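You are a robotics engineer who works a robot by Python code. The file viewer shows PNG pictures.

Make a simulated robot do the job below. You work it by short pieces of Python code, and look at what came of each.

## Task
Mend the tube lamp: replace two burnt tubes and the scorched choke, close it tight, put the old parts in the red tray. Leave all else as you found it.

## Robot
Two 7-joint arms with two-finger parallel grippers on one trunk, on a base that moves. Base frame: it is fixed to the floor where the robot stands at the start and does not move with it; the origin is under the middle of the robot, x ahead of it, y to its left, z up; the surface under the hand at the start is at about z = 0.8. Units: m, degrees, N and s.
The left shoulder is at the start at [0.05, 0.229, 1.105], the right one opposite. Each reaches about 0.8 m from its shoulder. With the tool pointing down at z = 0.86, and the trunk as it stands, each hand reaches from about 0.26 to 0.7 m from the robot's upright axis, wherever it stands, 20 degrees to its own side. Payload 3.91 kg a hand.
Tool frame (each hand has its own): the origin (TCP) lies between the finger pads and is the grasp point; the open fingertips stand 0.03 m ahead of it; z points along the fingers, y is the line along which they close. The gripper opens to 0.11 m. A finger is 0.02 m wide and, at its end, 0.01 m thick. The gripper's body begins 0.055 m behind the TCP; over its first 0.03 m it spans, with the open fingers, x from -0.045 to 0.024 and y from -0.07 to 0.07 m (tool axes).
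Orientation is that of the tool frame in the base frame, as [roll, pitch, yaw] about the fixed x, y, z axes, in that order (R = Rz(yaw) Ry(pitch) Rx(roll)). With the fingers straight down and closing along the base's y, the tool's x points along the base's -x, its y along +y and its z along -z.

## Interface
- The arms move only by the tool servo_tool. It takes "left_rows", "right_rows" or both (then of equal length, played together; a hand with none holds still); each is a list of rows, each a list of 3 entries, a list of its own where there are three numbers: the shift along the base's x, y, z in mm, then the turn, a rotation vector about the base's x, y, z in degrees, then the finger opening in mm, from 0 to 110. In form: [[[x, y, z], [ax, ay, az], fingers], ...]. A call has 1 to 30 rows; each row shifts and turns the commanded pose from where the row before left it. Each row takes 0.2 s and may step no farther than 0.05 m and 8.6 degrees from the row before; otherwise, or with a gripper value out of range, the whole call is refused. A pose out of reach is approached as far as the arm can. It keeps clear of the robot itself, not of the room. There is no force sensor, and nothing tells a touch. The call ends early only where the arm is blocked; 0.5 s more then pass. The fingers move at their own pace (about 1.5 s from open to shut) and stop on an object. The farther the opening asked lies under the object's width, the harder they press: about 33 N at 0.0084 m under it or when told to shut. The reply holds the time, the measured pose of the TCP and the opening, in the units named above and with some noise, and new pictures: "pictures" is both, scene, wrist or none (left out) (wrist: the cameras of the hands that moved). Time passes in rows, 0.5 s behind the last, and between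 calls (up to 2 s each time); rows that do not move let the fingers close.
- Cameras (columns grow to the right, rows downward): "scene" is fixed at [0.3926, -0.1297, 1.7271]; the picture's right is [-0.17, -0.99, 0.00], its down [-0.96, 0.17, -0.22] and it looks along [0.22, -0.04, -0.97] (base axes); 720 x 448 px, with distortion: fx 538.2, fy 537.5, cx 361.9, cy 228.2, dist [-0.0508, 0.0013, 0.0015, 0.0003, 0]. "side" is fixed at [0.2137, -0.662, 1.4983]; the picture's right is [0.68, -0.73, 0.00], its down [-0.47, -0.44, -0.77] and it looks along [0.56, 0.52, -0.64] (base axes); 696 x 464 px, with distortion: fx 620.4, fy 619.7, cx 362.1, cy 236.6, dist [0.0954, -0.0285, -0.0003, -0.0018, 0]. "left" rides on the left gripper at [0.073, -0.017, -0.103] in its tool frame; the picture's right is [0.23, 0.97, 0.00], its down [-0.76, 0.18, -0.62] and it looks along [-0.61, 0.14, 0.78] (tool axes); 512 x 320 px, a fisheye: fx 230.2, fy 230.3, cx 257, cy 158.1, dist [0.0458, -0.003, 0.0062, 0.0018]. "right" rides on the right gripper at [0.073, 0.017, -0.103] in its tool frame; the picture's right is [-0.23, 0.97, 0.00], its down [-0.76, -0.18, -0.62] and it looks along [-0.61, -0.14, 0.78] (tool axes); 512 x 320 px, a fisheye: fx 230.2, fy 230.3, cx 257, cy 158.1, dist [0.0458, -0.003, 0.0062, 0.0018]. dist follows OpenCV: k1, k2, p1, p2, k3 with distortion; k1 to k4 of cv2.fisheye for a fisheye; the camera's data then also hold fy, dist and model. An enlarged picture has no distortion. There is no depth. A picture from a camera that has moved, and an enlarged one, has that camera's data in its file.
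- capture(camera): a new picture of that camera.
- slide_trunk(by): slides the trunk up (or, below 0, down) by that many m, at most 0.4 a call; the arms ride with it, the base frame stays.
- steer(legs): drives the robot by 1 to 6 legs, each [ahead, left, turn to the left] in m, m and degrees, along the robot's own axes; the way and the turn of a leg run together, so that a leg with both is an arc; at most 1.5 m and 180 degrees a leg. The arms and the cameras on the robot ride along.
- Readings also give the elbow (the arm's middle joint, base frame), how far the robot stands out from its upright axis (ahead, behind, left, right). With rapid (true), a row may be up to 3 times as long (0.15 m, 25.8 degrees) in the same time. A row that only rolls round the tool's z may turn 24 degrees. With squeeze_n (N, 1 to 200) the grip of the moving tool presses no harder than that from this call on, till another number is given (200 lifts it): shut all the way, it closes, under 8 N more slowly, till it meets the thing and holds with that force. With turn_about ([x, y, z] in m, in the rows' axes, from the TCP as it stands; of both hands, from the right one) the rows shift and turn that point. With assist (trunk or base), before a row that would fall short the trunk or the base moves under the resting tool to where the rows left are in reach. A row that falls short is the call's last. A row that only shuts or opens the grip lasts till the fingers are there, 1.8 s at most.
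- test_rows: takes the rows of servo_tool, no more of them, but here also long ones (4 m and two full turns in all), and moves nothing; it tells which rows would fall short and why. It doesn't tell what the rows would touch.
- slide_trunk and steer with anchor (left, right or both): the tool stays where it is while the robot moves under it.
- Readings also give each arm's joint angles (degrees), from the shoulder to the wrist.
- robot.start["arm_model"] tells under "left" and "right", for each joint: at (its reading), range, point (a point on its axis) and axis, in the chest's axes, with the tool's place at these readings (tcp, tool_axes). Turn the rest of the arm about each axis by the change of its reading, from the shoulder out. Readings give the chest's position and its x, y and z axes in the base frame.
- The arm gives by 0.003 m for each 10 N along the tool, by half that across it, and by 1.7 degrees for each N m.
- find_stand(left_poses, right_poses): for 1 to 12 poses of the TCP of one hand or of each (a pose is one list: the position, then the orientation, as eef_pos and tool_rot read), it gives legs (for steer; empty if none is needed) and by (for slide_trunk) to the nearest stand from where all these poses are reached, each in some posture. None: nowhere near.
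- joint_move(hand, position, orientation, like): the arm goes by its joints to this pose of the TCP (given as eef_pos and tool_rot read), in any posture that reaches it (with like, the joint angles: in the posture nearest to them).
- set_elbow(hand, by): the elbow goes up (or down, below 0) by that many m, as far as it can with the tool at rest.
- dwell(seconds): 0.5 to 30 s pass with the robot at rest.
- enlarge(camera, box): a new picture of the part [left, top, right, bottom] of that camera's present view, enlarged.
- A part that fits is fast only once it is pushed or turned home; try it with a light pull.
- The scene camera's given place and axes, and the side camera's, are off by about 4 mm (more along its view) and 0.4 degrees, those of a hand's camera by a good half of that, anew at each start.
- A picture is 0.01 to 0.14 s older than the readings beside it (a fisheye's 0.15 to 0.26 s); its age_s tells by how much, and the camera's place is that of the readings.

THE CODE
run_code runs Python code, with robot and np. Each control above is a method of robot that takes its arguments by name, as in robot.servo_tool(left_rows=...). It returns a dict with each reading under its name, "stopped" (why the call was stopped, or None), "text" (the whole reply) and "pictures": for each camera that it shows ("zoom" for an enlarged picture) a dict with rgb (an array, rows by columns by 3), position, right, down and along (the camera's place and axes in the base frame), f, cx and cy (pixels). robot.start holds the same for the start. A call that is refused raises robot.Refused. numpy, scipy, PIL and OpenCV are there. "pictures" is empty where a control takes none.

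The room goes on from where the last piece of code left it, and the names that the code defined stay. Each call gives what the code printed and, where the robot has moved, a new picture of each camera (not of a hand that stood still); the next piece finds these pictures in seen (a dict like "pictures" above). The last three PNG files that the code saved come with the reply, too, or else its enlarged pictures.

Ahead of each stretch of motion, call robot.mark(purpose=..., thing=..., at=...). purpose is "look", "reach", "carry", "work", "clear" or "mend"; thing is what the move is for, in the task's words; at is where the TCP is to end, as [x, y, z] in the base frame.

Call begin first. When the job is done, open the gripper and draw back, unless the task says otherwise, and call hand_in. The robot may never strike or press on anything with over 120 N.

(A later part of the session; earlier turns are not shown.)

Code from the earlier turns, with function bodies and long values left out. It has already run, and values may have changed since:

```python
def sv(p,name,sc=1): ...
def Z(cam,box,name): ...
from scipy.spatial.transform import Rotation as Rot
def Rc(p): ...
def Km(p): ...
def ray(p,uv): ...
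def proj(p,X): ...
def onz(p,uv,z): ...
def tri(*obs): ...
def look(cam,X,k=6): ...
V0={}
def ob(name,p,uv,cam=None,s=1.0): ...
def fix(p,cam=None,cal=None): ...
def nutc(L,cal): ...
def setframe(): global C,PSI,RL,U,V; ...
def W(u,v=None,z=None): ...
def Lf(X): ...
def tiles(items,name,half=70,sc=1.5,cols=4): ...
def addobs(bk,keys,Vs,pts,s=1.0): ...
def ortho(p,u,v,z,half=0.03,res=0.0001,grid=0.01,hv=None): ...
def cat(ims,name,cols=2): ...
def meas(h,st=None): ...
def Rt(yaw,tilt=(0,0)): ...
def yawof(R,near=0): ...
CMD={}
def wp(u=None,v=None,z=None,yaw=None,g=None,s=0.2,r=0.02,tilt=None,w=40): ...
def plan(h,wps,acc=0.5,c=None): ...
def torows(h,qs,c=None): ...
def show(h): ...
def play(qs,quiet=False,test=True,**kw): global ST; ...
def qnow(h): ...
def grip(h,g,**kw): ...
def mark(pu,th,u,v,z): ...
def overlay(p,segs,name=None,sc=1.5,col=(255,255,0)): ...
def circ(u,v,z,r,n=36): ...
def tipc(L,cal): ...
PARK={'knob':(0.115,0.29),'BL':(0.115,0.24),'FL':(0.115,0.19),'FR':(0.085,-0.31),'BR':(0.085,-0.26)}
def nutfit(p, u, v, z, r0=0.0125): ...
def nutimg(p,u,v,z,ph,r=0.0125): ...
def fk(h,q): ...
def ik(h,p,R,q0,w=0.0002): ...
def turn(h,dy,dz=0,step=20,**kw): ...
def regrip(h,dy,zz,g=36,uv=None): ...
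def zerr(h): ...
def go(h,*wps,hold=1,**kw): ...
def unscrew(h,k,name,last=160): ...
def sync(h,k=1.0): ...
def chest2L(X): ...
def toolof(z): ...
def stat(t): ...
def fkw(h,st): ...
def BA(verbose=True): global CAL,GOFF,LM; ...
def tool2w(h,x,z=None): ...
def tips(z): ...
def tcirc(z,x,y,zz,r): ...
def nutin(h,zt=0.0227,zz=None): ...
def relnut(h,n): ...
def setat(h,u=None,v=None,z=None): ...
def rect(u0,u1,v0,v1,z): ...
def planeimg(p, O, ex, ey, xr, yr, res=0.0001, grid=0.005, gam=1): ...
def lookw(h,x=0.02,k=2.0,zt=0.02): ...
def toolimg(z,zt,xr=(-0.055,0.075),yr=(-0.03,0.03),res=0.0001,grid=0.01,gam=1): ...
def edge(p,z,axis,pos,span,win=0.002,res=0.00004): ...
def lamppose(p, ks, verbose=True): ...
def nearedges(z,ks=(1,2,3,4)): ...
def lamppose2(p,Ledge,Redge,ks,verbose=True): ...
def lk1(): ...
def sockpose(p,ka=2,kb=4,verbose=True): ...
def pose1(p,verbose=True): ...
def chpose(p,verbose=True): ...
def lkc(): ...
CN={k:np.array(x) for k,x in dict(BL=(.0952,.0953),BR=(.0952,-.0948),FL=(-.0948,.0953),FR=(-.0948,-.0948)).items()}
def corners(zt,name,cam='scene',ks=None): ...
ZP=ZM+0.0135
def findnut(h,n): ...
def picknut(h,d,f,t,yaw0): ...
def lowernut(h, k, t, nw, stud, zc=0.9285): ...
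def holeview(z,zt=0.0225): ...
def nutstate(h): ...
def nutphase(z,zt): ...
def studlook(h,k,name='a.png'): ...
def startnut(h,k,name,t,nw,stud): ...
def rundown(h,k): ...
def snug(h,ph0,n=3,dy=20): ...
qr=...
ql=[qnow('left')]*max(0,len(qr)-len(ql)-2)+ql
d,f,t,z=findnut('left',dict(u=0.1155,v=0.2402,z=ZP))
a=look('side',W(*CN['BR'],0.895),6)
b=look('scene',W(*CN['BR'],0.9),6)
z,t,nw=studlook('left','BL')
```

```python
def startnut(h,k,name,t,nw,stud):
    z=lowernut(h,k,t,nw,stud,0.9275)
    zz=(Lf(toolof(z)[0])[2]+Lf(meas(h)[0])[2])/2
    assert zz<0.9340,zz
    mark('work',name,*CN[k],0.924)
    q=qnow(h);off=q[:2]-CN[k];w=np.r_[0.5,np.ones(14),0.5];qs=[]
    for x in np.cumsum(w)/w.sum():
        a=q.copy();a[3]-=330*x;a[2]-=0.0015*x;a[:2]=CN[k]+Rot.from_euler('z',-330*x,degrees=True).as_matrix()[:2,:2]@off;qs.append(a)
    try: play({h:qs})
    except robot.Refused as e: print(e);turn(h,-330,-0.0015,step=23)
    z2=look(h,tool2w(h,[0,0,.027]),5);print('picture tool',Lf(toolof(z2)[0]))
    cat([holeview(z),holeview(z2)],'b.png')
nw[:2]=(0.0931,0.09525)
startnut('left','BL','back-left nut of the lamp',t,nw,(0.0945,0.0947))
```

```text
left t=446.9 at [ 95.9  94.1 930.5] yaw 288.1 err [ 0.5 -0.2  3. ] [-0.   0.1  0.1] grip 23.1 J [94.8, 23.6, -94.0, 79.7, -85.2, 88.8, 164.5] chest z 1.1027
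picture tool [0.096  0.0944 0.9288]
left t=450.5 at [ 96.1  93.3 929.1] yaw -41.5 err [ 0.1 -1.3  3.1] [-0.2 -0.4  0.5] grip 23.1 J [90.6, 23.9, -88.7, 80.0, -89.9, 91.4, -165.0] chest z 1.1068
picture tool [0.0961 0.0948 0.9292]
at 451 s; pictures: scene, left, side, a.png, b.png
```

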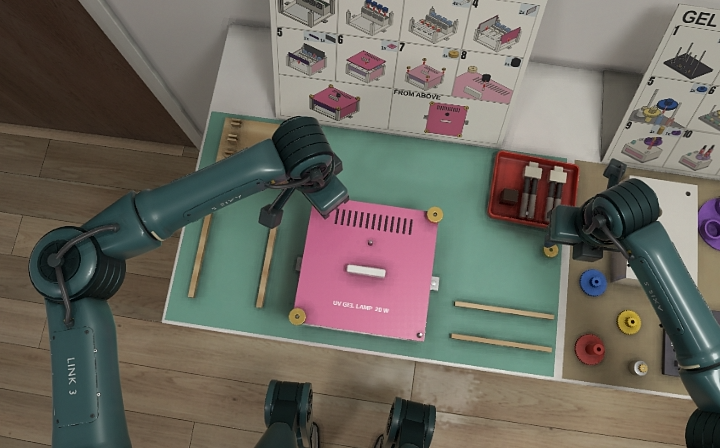

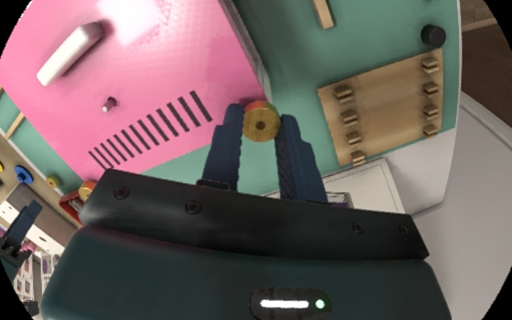

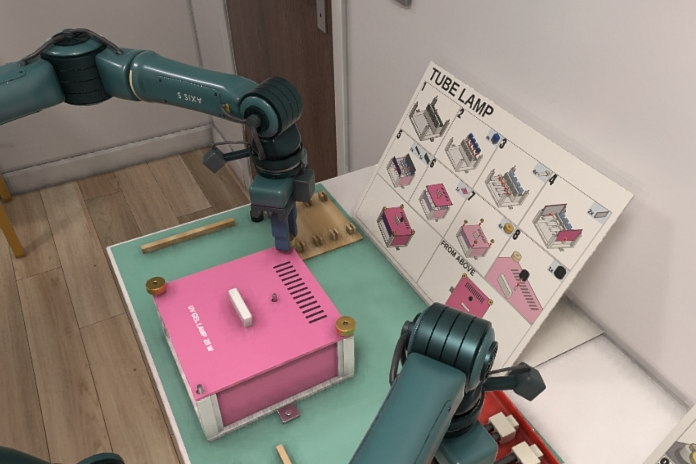

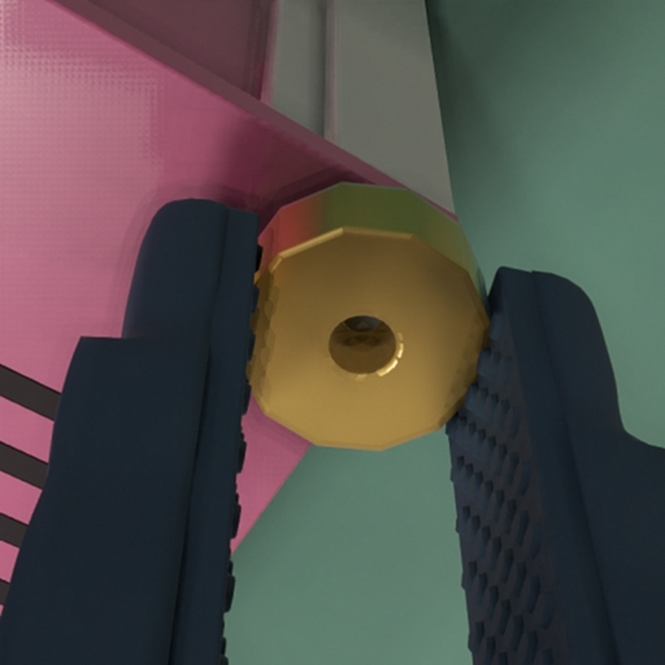

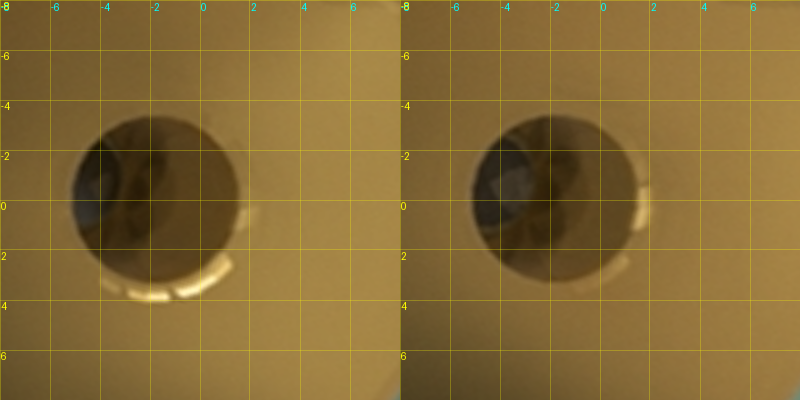

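```python
def rundown(h,k):
    for zz in(0.9275,0.9265,0.9255):
        regrip(h,330,zz,uv=CN[k])
        e=Lf(meas(h)[0])-Lf(CMD[h]['p']);CMD[h]['p']=CMD[h]['p']+np.array([0,0,0.5*e[2]])
        turn(h,-330,-0.0012,step=23)
    z,ph=nutstate(h);ims=[holeview(z,0.021)]
    regrip(h,240+ph,0.925)
    ph0=0;tot=0;still=0
    for dy in(140,22,22,22,22):
        q=qnow(h);N=int(np.ceil(dy/22))+1;fr=np.cumsum(np.r_[0.5,np.ones(N-2),0.5]);fr/=fr[-1]
        qs=[q+np.array([0,0,-dy*x/360*0.001,-dy*x,0,0,0]) for x in fr];play({h:qs+[qs[-1]]},quiet=True);tot+=dy
        print(tot,end='');z,ph=nutstate(h);ims.append(holeview(z,0.021));s=(ph-ph0+4)%30-4;ph0=ph;print('    nut advanced %.1f'%(dy-s))
        still+=s
        if dy<30 and dy-s<3 and still>35: break
    else: print('check tightness')
    show(h);cat(ims,'a.png',3)
rundown('left','BL')
```

```text
left t=455.8 at [ 94.6  94.6 929.3] yaw 288.4 err [-0.6 -0.7  1.8] [-0.1 -0.4  0.4] grip 24.6 J [94.1, 24.1, -93.8, 80.6, -86.1, 88.3, 165.2] chest z 1.1064
left t=459.5 at [ 94.8  95.2 929.3] yaw -41.7 err [-0.4 -0.1  2.1] [0.1 0.1 0.3] grip 24.6 J [90.9, 23.8, -89.2, 80.0, -89.4, 91.5, -165.1] chest z 1.1069
left t=464.2 at [ 96.   93.8 925.7] yaw 288.3 err [ 0.8 -1.5 -0.8] [-0.1 -0.3  0.3] grip 24.6 J [94.1, 23.9, -93.7, 80.4, -86.1, 88.5, 165.0] chest z 1.1029
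left t=467.9 at [ 95.3  94.6 926.5] yaw -41.7 err [ 0.1 -0.7  1.6] [-0.2 -0.1  0.3] grip 24.6 J [90.9, 24.0, -89.9, 80.2, -89.3, 90.4, -165.0] chest z 1.1085
left t=473.1 at [ 95.   95.1 926.6] yaw 288.2 err [-0.2 -0.2  1.1] [-0.1 -0.   0.2] grip 23.2 J [92.8, 24.0, -92.8, 80.3, -87.2, 88.8, 164.9] chest z 1.1084
left t=476.8 at [ 94.3  94.9 925.1] yaw -42.1 err [-0.9 -0.4  0.2] [-0.   0.  -0.1] grip 23.2 J [91.4, 24.0, -90.2, 80.3, -88.8, 90.6, -165.3] chest z 1.1047
  nut [-0.5  0.1 12.5] phase in hand 7.2 yaw err -0.14 (picture -0.02) grip 0.0232
left t=480.9 at [ 94.6  95.1 925.6] yaw 205.6 err [-0.6 -0.2  0.6] [-0.1 -0.   0.3] grip 24.7 J [93.6, 23.9, -93.3, 80.2, -86.5, 88.7, 82.2] chest z 1.1027
140  nut [-0.1  0.2 12.5] phase in hand -1.9 yaw err 0.41 (picture 0.54) grip 0.0247
    nut advanced 141.9
162  nut [-2.5  0.3 12.3] phase in hand -9.9 yaw err -0.09 (picture -0.03) grip 0.0235
    nut advanced 0.0
184  nut [-1.4  0.2 12.2] phase in hand -5.9 yaw err 1.11 (picture 1.17) grip 0.0234
    nut advanced 18.0
206  nut [-0.1  0.  12.4] phase in hand 9.9 yaw err 0.71 (picture 0.76) grip 0.0249
    nut advanced 6.2
228  nut [-1.5  0.5 12.3] phase in hand -1.3 yaw err 0.41 (picture 0.40) grip 0.0237
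    nut advanced 3.2
check tightness
left t=486.2 at [ 95.4  95.1 923.7] yaw -22.3 err [ 0.2 -0.2 -0.7] [ 0.3 -0.   0.4] grip 23.7 J [91.6, 23.9, -90.4, 80.3, -88.9, 90.6, -145.4] chest z 1.1028
at 486 s; pictures: scene, left, side, a.png
```

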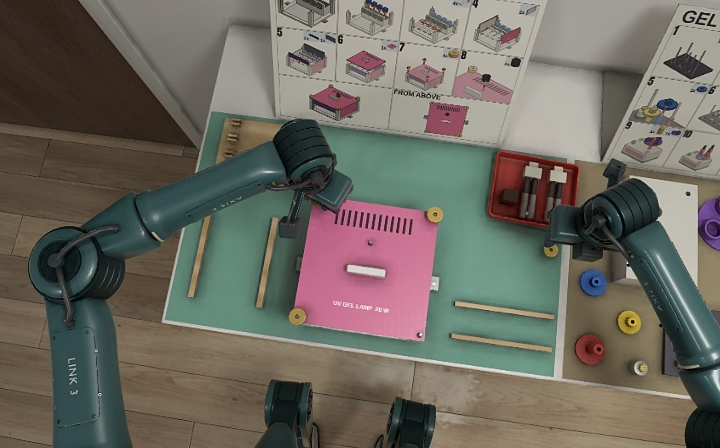

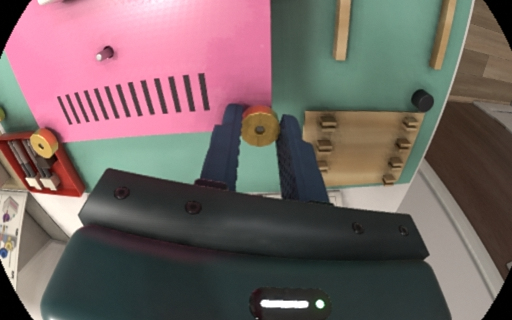

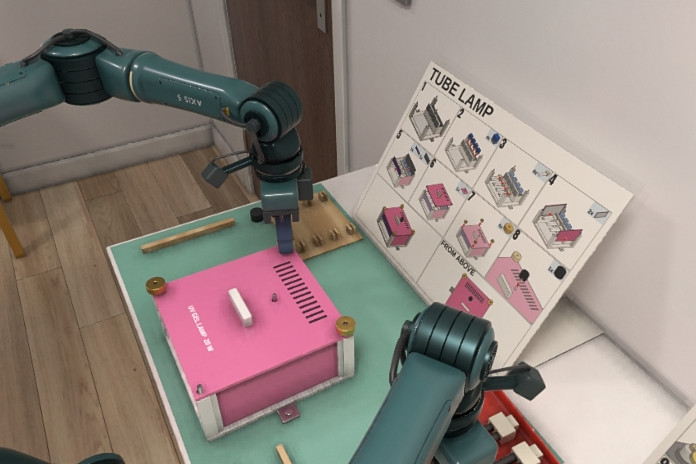

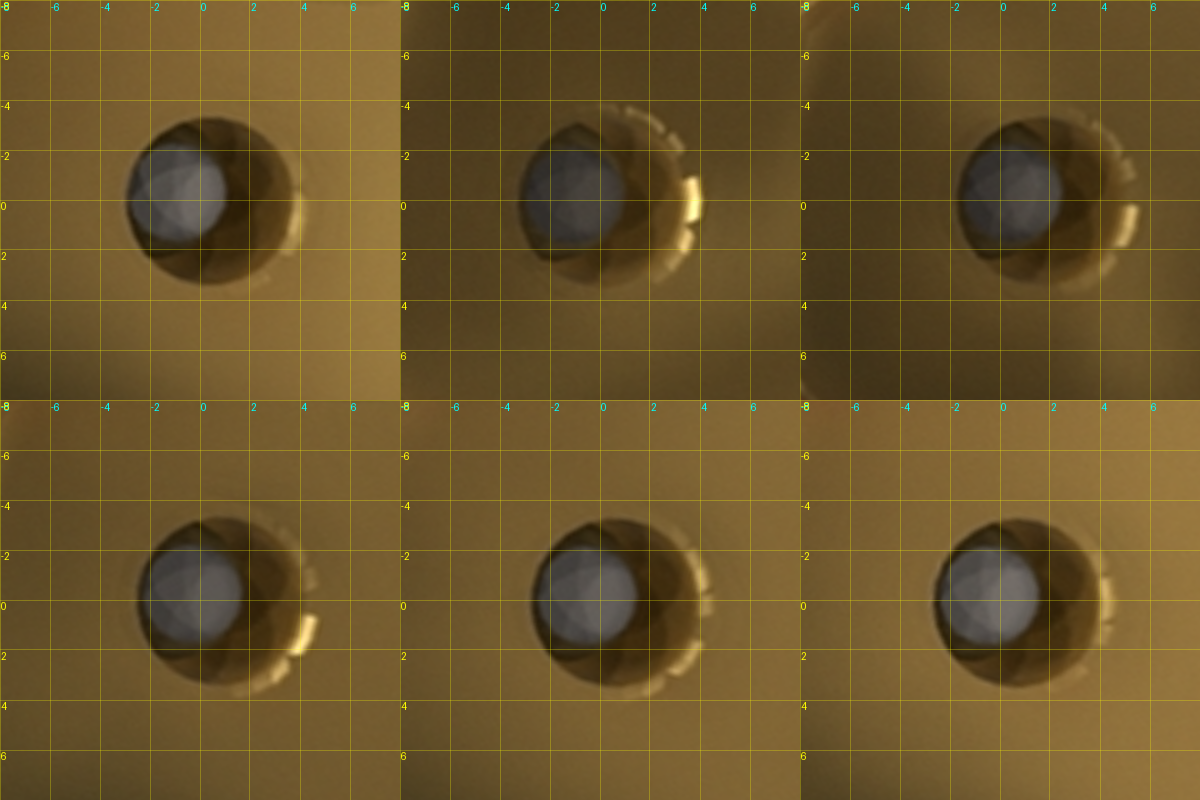

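```python
mark('clear','back-left nut of the lamp',*CN['BL'],0.95)
grip('left',40)
mark('reach','front-left nut of the lamp',*CN['FL'],0.925)
go('left',wp(z=0.955,s=0.1,r=0.012),wp(*CN['FL'],0.955,28,r=0.012),wp(z=0.94,s=0.05),hold=2)
n=dict(u=CN['FL'][0],v=CN['FL'][1],z=0.9026);d,f,t,z=findnut('left',n)
assert np.abs(d).max()<0.004
setat('left',*(CN['FL']-d),(t[2]+Lf(meas('left')[0])[2])/2)
go('left',wp(*CN['FL'],0.9245,g=36,s=0.04))
grip('left',0)
mark('work','front-left nut of the lamp',*CN['FL'],0.9245)
ph=(f[3]-28+15)%30-15;print(ph)
ph=snug('left',ph,3,21)
show('left')
```

```text
left t=486.7 at [ 95.3  93.1 922.8] yaw -22.5 err [ 0.1 -2.2 -1.6] [-0.  -0.1  0.2] grip 40.4 J [91.4, 24.0, -90.4, 80.4, -88.9, 90.3, -145.5] chest z 1.1028
left t=489.4 at [-94.6  93.8 938.5] yaw 28.4 err [ 0.2 -1.5 -1.5] [-0.1  0.   0.4] grip 40.4 J [94.2, 36.4, -89.5, 125.7, -85.5, 90.4, -61.9] chest z 1.1062
nut [-0.0934  0.0951  0.0125 20.8308] minus tool [ 1.3 -0. ] tool [-0.0948  0.0952  0.9392]
left t=490.5 at [-93.9  95.  924. ] yaw 28.3 err [ 0.9 -0.3 -0.5] [-0.1  0.   0.3] grip 36.2 J [92.5, 36.4, -90.9, 125.5, -88.0, 89.3, -62.2] chest z 1.1062
left t=491.3 at [-94.   95.2 924. ] yaw 28.3 err [ 0.8 -0.1 -0.5] [-0.1  0.   0.3] grip 23.0 J [92.5, 36.4, -90.9, 125.5, -88.0, 89.3, -62.2] chest z 1.1062
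-7.1692390274033215
  nut [ 0.7  0.3 12.3] phase in hand -1.7 yaw err 0.86 (picture 0.88) grip 0.0238
   nut advanced 15.5
  nut [ 1.   0.2 12.6] phase in hand -14.4 yaw err 0.56 (picture 0.61) grip 0.0249
   nut advanced 3.7
  nut [ 1.4  0.3 12.3] phase in hand 10.2 yaw err 1.06 (picture 1.11) grip 0.0232
   nut advanced -3.6
left t=493.8 at [-93.1  94.2 925.2] yaw -33.9 err [ 1.7 -1.1  0.7] [-0.1 -0.   1.1] grip 23.2 J [92.8, 36.1, -90.6, 125.2, -87.5, 89.5, -124.3] chest z 1.1026
at 494 s; pictures: scene, left, side, a.png
```

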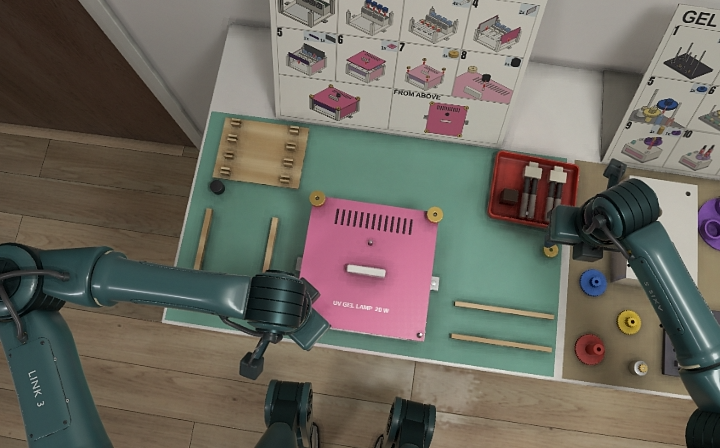

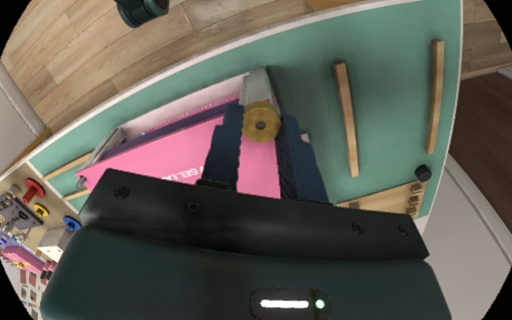

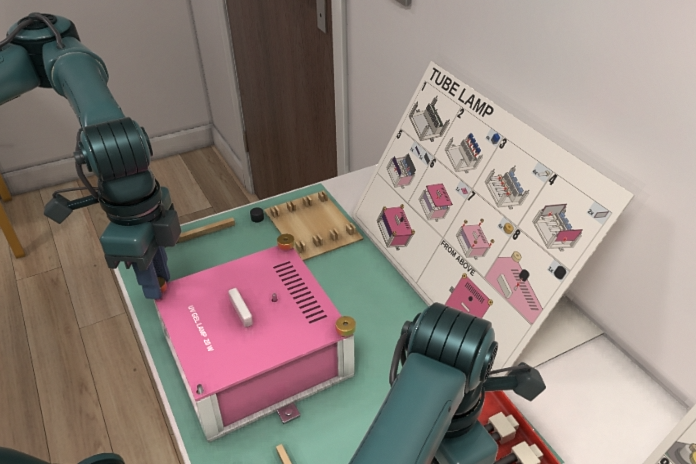

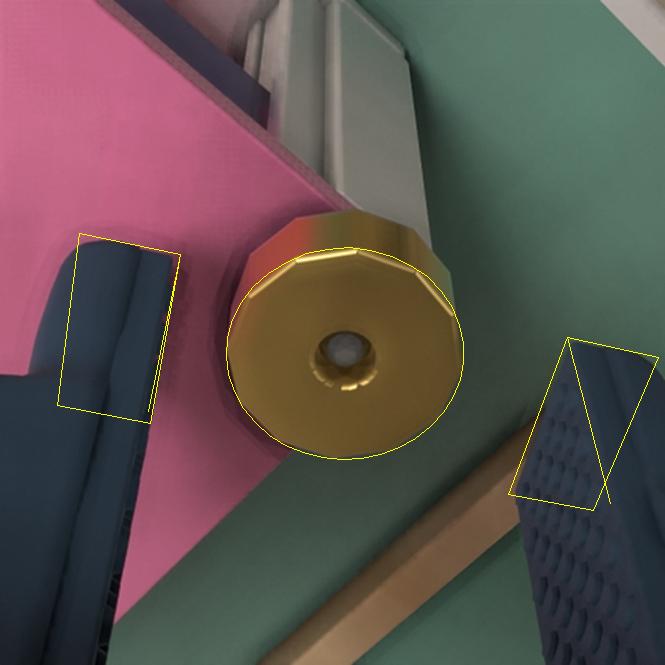

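```python
mark('clear','front-left nut of the lamp',*CN['FL'],0.96)
grip('left',40)
mark('reach','nut for the front-right stud',*PARK['FR'],0.835)
ql=plan('left',[wp(z=0.96,s=0.12,r=0.015),wp(0.10,0.275,0.95,0,r=0.03),wp(0.116,0.289,0.90,r=0.01,s=0.12)])
qr=plan('right',[wp(0.0853,-0.3122,0.875,s=0.08,r=0.01),wp(z=0.852,s=0.05)])
qr=[qnow('right')]*max(0,len(ql)-len(qr)-2)+qr
play({'left':ql+[ql[-1]],'right':qr+[qr[-1]]*2})
d,f,t,z=findnut('right',dict(u=0.0853,v=-0.3115,z=ZP))
```

```text
left t=494.3 at [-92.7  94.6 925.3] yaw -34.8 err [ 2.1 -0.7  0.8] [-0.1  0.1  0.2] grip 40.5 J [92.8, 36.3, -90.6, 125.3, -87.5, 89.5, -125.3] chest z 1.1025
left t=497.3 at [118.2 288.  900.6] yaw -0.2 err [ 2.2 -1.   0.6] [ 0.2 -0.  -0.2] grip 40.5 J [88.8, 45.5, -90.7, 78.1, -90.6, 88.4, -146.9] chest z 1.1061
right t=497.3 at [  85.  -312.2  851.6] yaw -180.1 err [-0.3  0.  -0.4] [ 0.  -0.  -0.1] grip 39.9 J [77.8, 50.6, -83.3, 83.9, -97.3, 86.5, 32.6] chest z 1.1061
nut [ 0.0859 -0.3111  0.0125 22.1931] minus tool [0.5 1.5] tool [ 0.0854 -0.3126  0.8512]
at 497 s; pictures: scene, right, left, side, a.png
```

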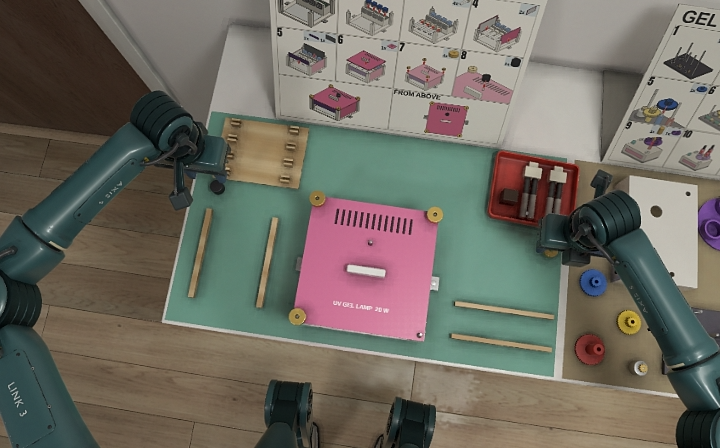

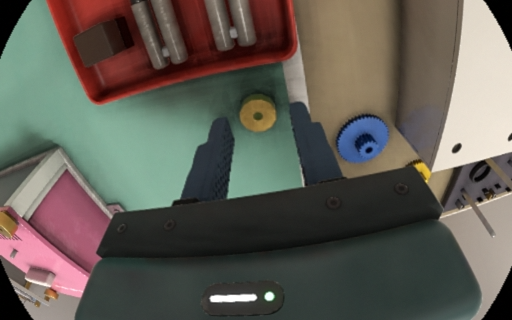

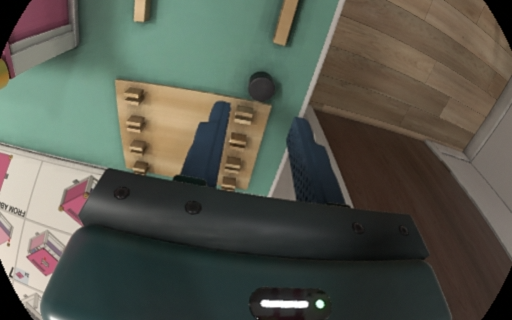

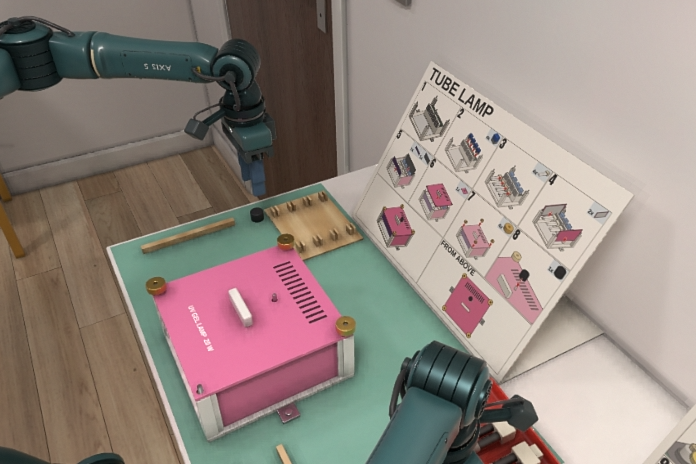

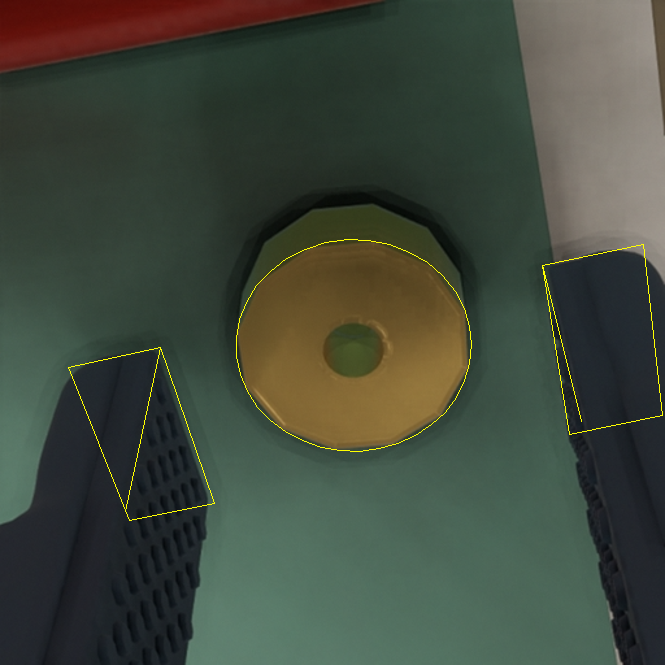

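```python
picknut('right',d,f,t,-185)
mark('carry','nut to the front-right stud',*CN['FR'],0.93)
go('right',wp(z=0.91,s=0.12,r=0.02),wp(0.03,-0.25,0.972,-110,r=0.03,w=80),wp(*CN['FR'],0.972,74,r=0.004,w=80),wp(z=0.9695,s=0.02),hold=2,rapid=True)
z,t,nw=studlook('right','FR')
```

```text
right t=498.9 at [  84.8 -312.6  835. ] yaw -187.7 err [-1.1 -1.6  0. ] [0.2 0.1 0.1] grip 37.0 J [76.0, 50.4, -83.5, 83.4, -98.2, 84.8, 40.2] chest z 1.106
right t=499.5 at [  84.9 -312.5  835.3] yaw -187.7 err [-1.  -1.4  0.3] [0.2 0.1 0.1] grip 24.9 J [76.0, 50.4, -83.5, 83.5, -98.2, 84.8, 40.2] chest z 1.1061
right t=504.5 at [-96.1 -95.1 969.7] yaw 73.9 err [-1.3 -0.3  0.2] [ 0.1 -0.1 -0.1] grip 24.9 J [86.7, 34.2, -75.7, 124.4, -85.3, 101.8, -164.0] chest z 1.1078
tool [-0.097  -0.0951  0.9699] nut in hand [ 1.52 -0.18 12.37] ph 0.2 nut axis [-0.0972 -0.0966]
at 505 s; pictures: scene, right, side, a.png
```

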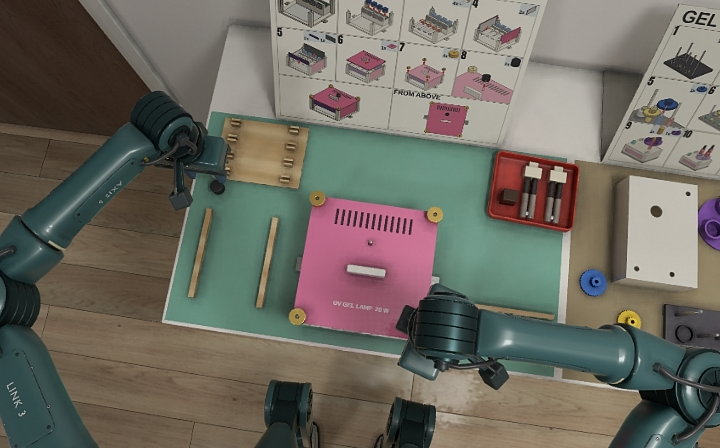

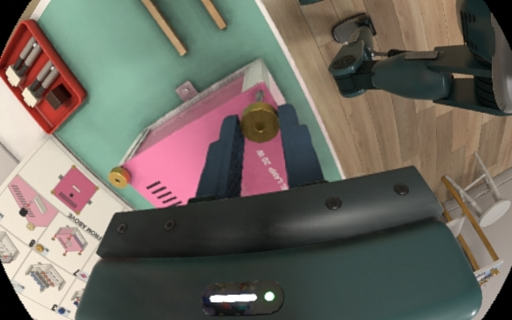

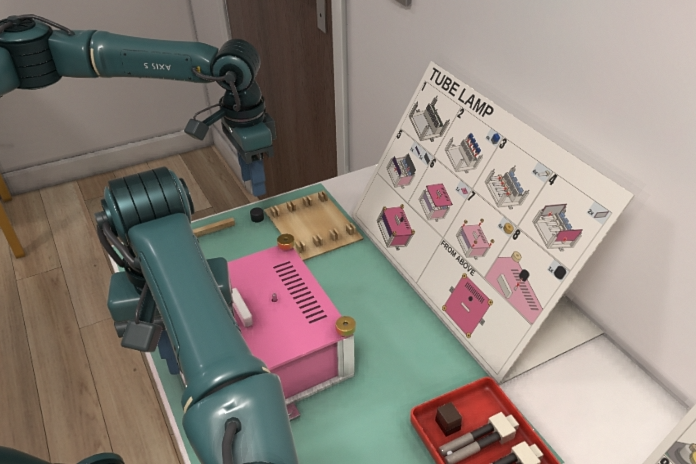

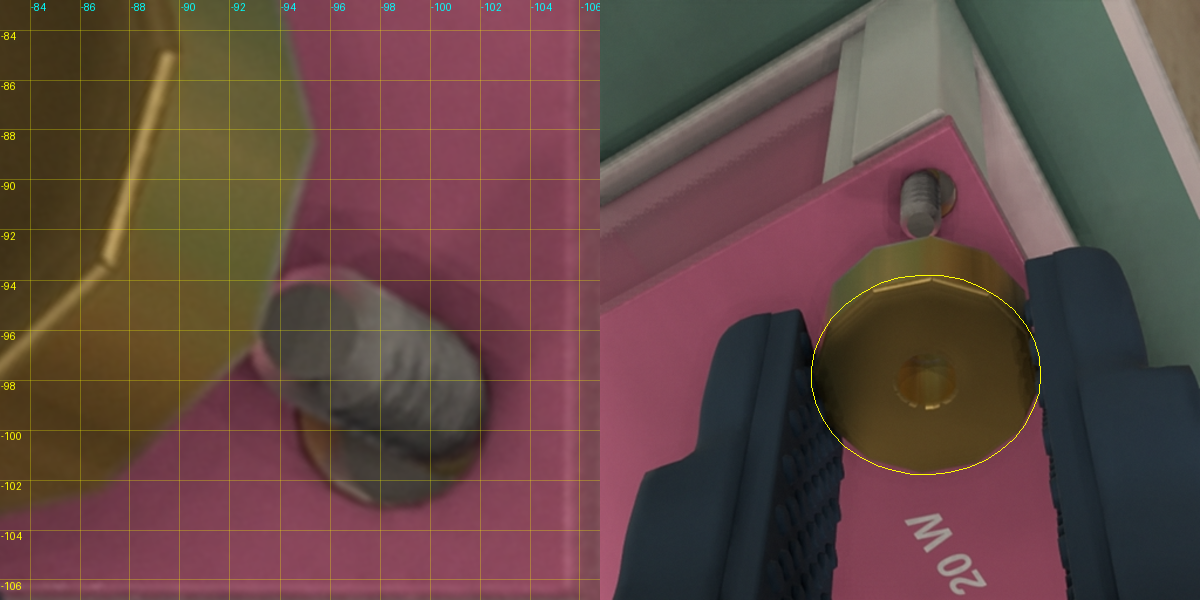

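```python
nw[:2]=(-0.0971,-0.0962)
startnut('right','FR','front-right nut of the lamp',t,nw,(-0.0960,-0.0952))
```

```text
right t=507.2 at [-93.3 -93.7 929.2] yaw 73.9 err [1.4 0.  1.7] [ 0.2 -0.3 -0.1] grip 24.9 J [82.1, 34.6, -79.5, 124.9, -92.2, 98.4, -164.8] chest z 1.1078
picture tool [-0.094  -0.0921  0.9286]
right t=510.9 at [-94.5 -93.9 929.3] yaw -255.8 err [ 0.8 -0.1  3.3] [ 0.  -0.1  0.2] grip 24.9 J [81.8, 34.4, -78.8, 124.9, -91.9, 99.1, 164.9] chest z 1.1061
picture tool [-0.0957 -0.0933  0.9287]
at 511 s; pictures: scene, right, side, a.png, b.png
```

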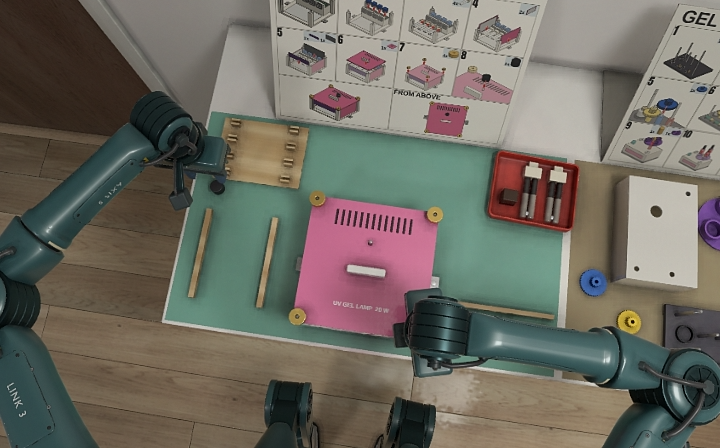

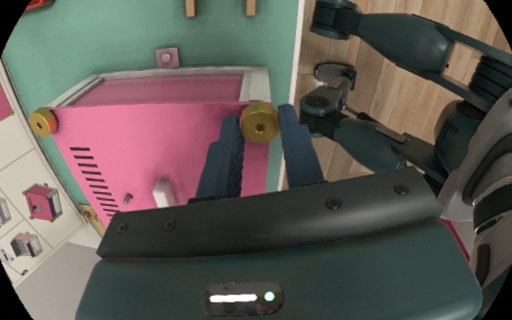

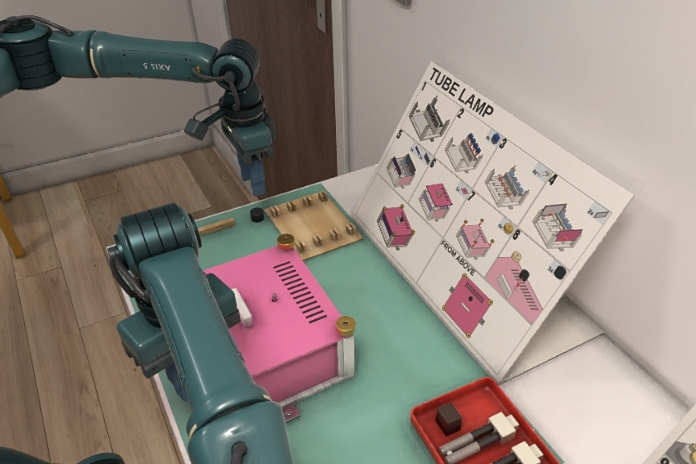

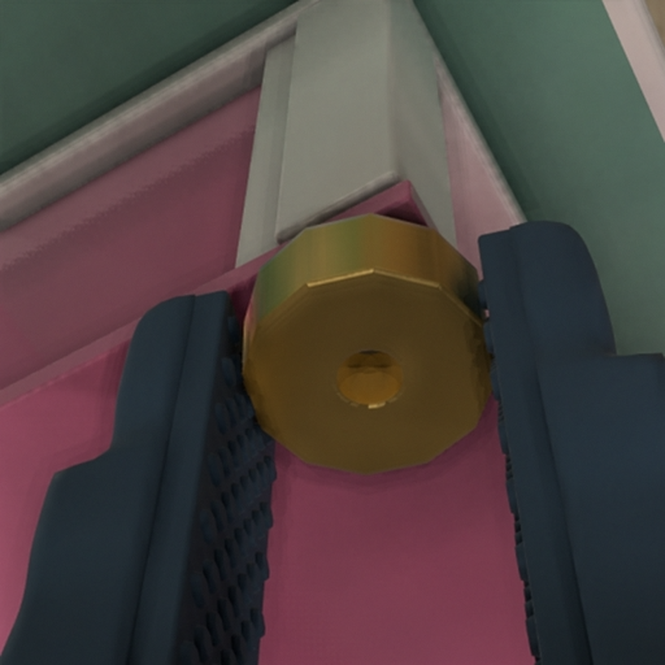

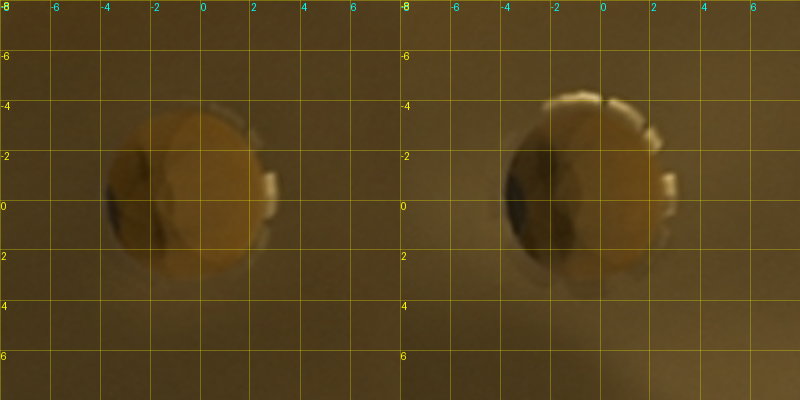

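```python
mark('mend','front-right nut of the lamp',*CN['FR'],0.929)
q=qnow('right');q[2]=0.9285;a=q.copy();a[6]=36;play({'right':[q,a]},quiet=True)
q=qnow('right');w=np.r_[0.5,np.ones(14),0.5];qs=[]
for x in np.cumsum(w)/w.sum():
    a=q.copy();a[3]+=330*x;a[:2]=q[:2]+(CN['FR']+[-0.0003,-0.0005]-q[:2])*x;qs.append(a)
play({'right':qs+[qs[-1]]})
z=look('right',tool2w('right',[0,0,.027]),5);t=Lf(toolof(z)[0]);print(t,nutphase(z,t[2]-0.9074));sv(z,'a.png',1.3);holeview(z,t[2]-0.9074).save('b.png')
```

```text
right t=515.1 at [-95.7 -94.6 928. ] yaw 74.1 err [-0.6  0.7 -0.5] [-0.  -0.1  0.1] grip 36.0 J [83.8, 34.9, -80.8, 125.0, -91.0, 97.6, -165.1] chest z 1.1047
[-0.0967 -0.094   0.9283] (array([-0.4129, -0.3271, 12.5141]), np.float64(2.609662514781693))
at 515 s; pictures: scene, right, side, a.png, b.png
```

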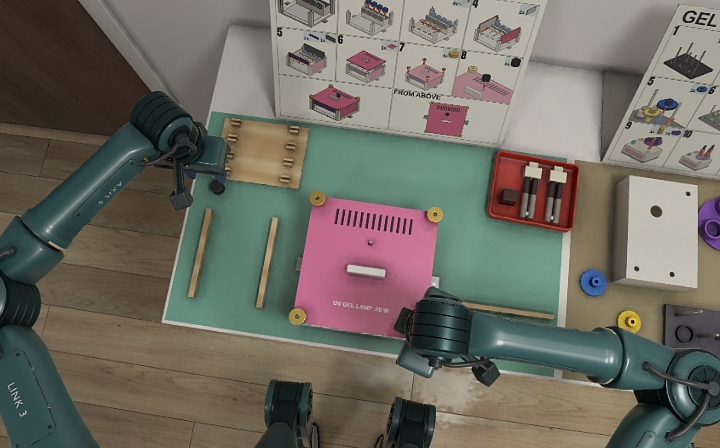

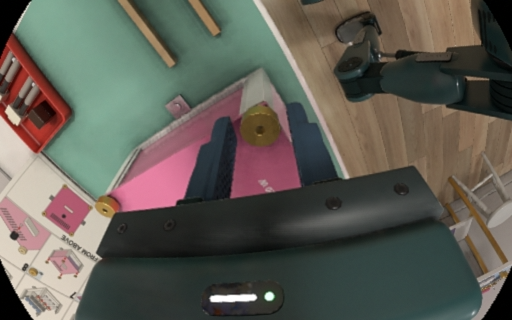

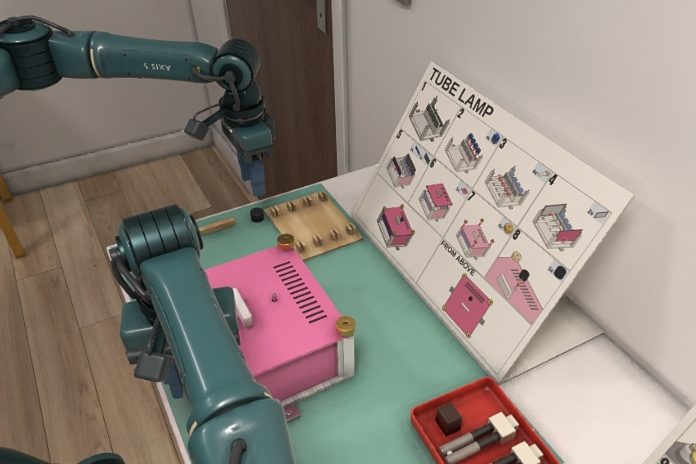

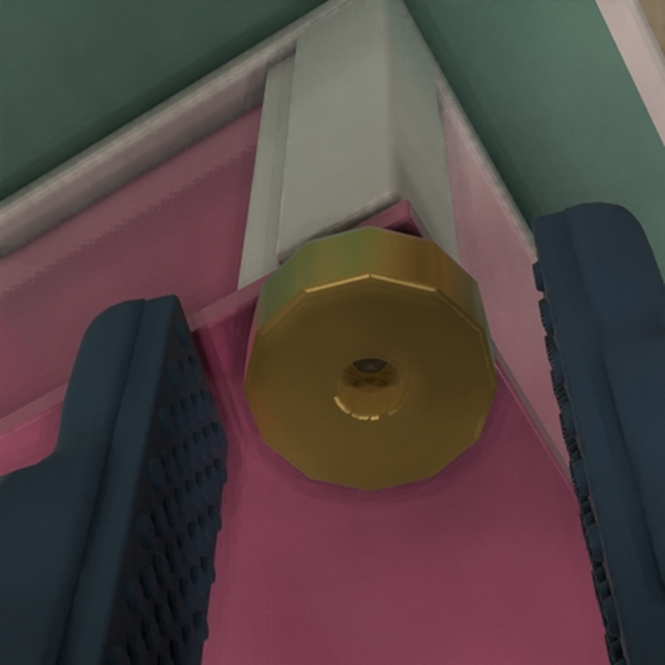

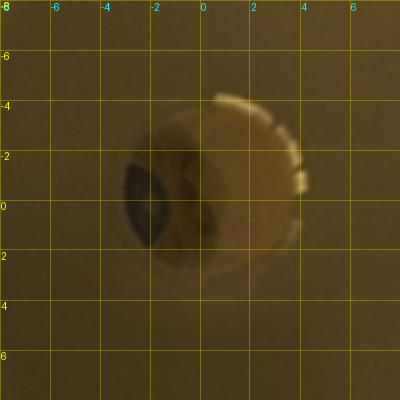

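```python
grip('right',0)
mark('work','front-right nut of the lamp',*CN['FR'],0.924)
q=qnow('right');w=np.r_[0.5,np.ones(14),0.5];qs=[];a=q.copy();a[2]-=0.0012;qs.append(a)
for x in np.cumsum(w)/w.sum():
    a=q.copy();a[3]-=330*x;a[2]-=0.0012+0.0013*x;qs.append(a)
play({'right':qs})
z2=look('right',tool2w('right',[0,0,.027]),5);t=Lf(toolof(z2)[0]);print(t);sv(z2,'a.png',1.3);holeview(z2,0.021).save('b.png')
```

```text
right t=515.7 at [-95.3 -94.8 928.1] yaw 74.0 err [-0.2  0.5 -0.4] [ 0.  -0.2 -0. ] grip 24.2 J [83.8, 35.0, -80.8, 125.0, -91.0, 97.6, -165.1] chest z 1.1047
right t=519.5 at [-93.7 -95.5 925.7] yaw -256.0 err [ 1.4 -0.2 -0.3] [-0.2  0.  -0. ] grip 24.1 J [81.8, 34.5, -78.7, 124.7, -91.7, 99.5, 165.0] chest z 1.1026
[-0.0951 -0.0944  0.9263]
at 520 s; pictures: scene, right, side, a.png, b.png
```

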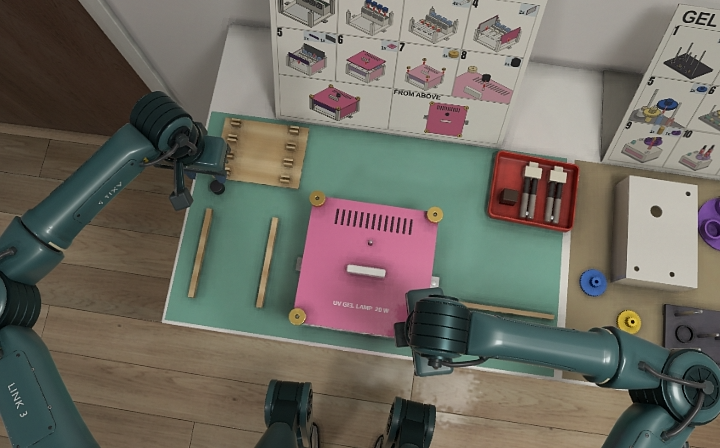

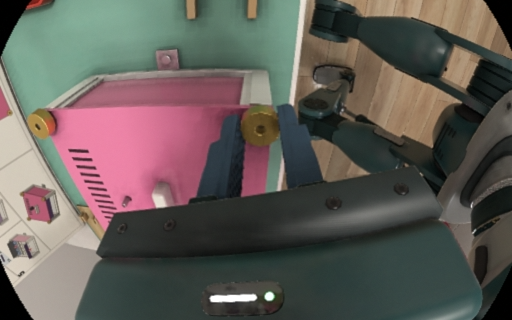

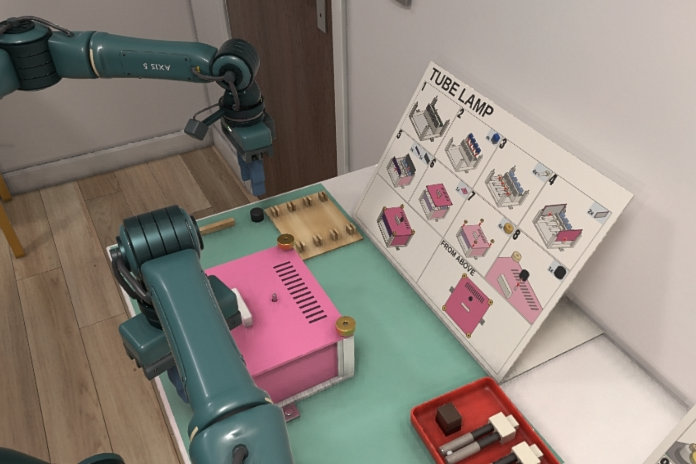

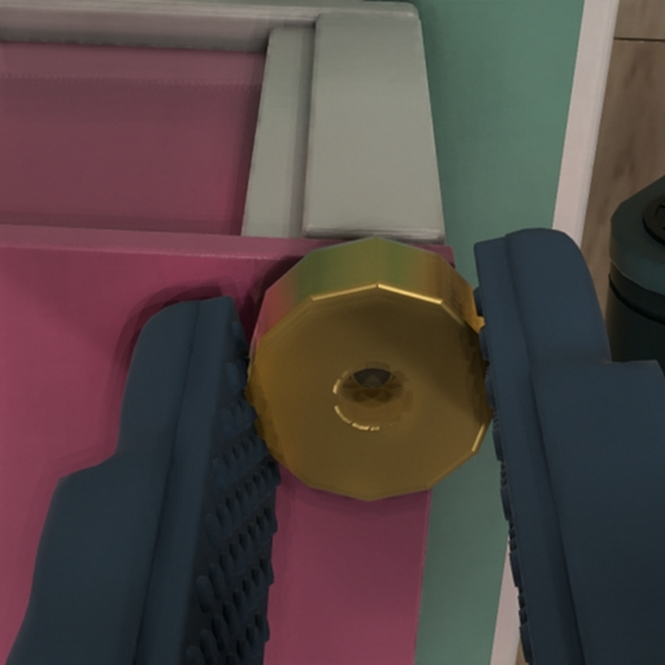

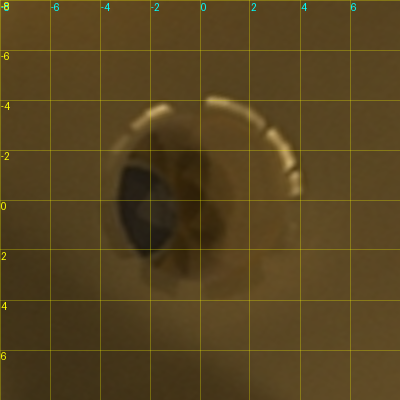

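```python
def rundown(h,k):
    for zz in(0.928,0.927,0.926):
        regrip(h,330,zz,uv=CN[k]+[-0.0003,-0.0003])
        e=Lf(meas(h)[0])-Lf(CMD[h]['p']);CMD[h]['p']=CMD[h]['p']+np.array([0,0,0.5*e[2]])
        turn(h,-330,-0.0012,step=23)
    z,ph=nutstate(h);ims=[holeview(z,0.021)]
    regrip(h,240+ph,0.925)
    ph0=0;tot=0;still=0
    for dy in(140,22,22,22,22):
        q=qnow(h);N=int(np.ceil(dy/22))+1;fr=np.cumsum(np.r_[0.5,np.ones(N-2),0.5]);fr/=fr[-1]
        qs=[q+np.array([0,0,-dy*x/360*0.001,-dy*x,0,0,0]) for x in fr];play({h:qs+[qs[-1]]},quiet=True);tot+=dy
        print(tot,end='');z,ph=nutstate(h);ims.append(holeview(z,0.021));s=(ph-ph0+4)%30-4;ph0=ph;print('    nut advanced %.1f'%(dy-s))
        still+=s
        if dy<30 and dy-s<5 and still>38: break
    else: print('check tightness')
    show(h);cat(ims,'a.png',3);return ph
ph=rundown('right','FR')
```

```text
right t=524.4 at [-93.8 -96.1 927. ] yaw 74.0 err [ 1.3 -1.  -1. ] [ 0.1  0.2 -0. ] grip 24.3 J [83.6, 35.0, -80.5, 124.8, -90.8, 97.6, -165.1] chest z 1.103
right t=528.2 at [-94.  -95.3 927.3] yaw -256.2 err [ 1.1 -0.2  1. ] [ 0.1 -0.1 -0.2] grip 23.5 J [81.6, 34.6, -78.3, 125.0, -91.8, 99.4, 165.3] chest z 1.1013
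right t=533.4 at [-93.7 -95.4 927. ] yaw 74.0 err [ 1.4 -0.3  0. ] [ 0.2  0.  -0. ] grip 24.8 J [83.5, 35.1, -81.3, 125.0, -91.5, 96.9, -165.2] chest z 1.1061
right t=537.3 at [-93.8 -95.1 926.1] yaw -256.2 err [ 1.3 -0.   0.3] [ 0.  -0.  -0.2] grip 24.8 J [80.3, 34.5, -78.1, 124.9, -92.9, 99.8, 165.0] chest z 1.1057
right t=542.2 at [-94.2 -93.4 925.8] yaw 74.2 err [ 0.9  1.7 -0.2] [ 0.2 -0.2  0.2] grip 24.3 J [83.2, 35.1, -81.5, 125.0, -92.0, 96.8, -165.3] chest z 1.1076
right t=545.9 at [-94.9 -94.4 924. ] yaw -256.3 err [ 0.2  0.7 -0.7] [ 0.2  0.  -0.3] grip 24.3 J [80.4, 34.5, -77.8, 124.9, -92.6, 99.8, 165.1] chest z 1.1036
  nut [ 0.7 -0.3 12.4] phase in hand 5.2 yaw err -0.34 (picture -0.46) grip 0.0243
right t=550.2 at [-93.1 -93.7 923.7] yaw -10.6 err [ 2.   1.4 -1.3] [-0.  -0.2  0.2] grip 23.9 J [83.1, 34.9, -80.9, 125.1, -91.9, 97.5, -80.3] chest z 1.1051
140  nut [-0.7 -0.2 12.6] phase in hand 7.0 yaw err -0.15 (picture -0.13) grip 0.0233
    nut advanced 133.0
162  nut [-0.  -0.1 12.3] phase in hand 8.1 yaw err 0.35 (picture 0.30) grip 0.0233
    nut advanced 20.9
184  nut [ 0.5 -0.3 12.2] phase in hand 13.3 yaw err 0.65 (picture 0.63) grip 0.0243
    nut advanced 16.9
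206  nut [-1.5 -0.3 12.2] phase in hand 7.8 yaw err -0.15 (picture -0.12) grip 0.025
    nut advanced -2.5
228  nut [-0.8 -0.5 12.5] phase in hand 1.3 yaw err 0.45 (picture 0.46) grip 0.024
    nut advanced -1.5
right t=555.5 at [-94.6 -95.4 923.8] yaw -238.3 err [ 0.5 -0.3 -0.6] [-0.1  0.   0.5] grip 24.0 J [80.1, 34.5, -77.8, 124.8, -92.9, 100.0, 147.0] chest z 1.106
at 555 s; pictures: scene, right, side, a.png
```

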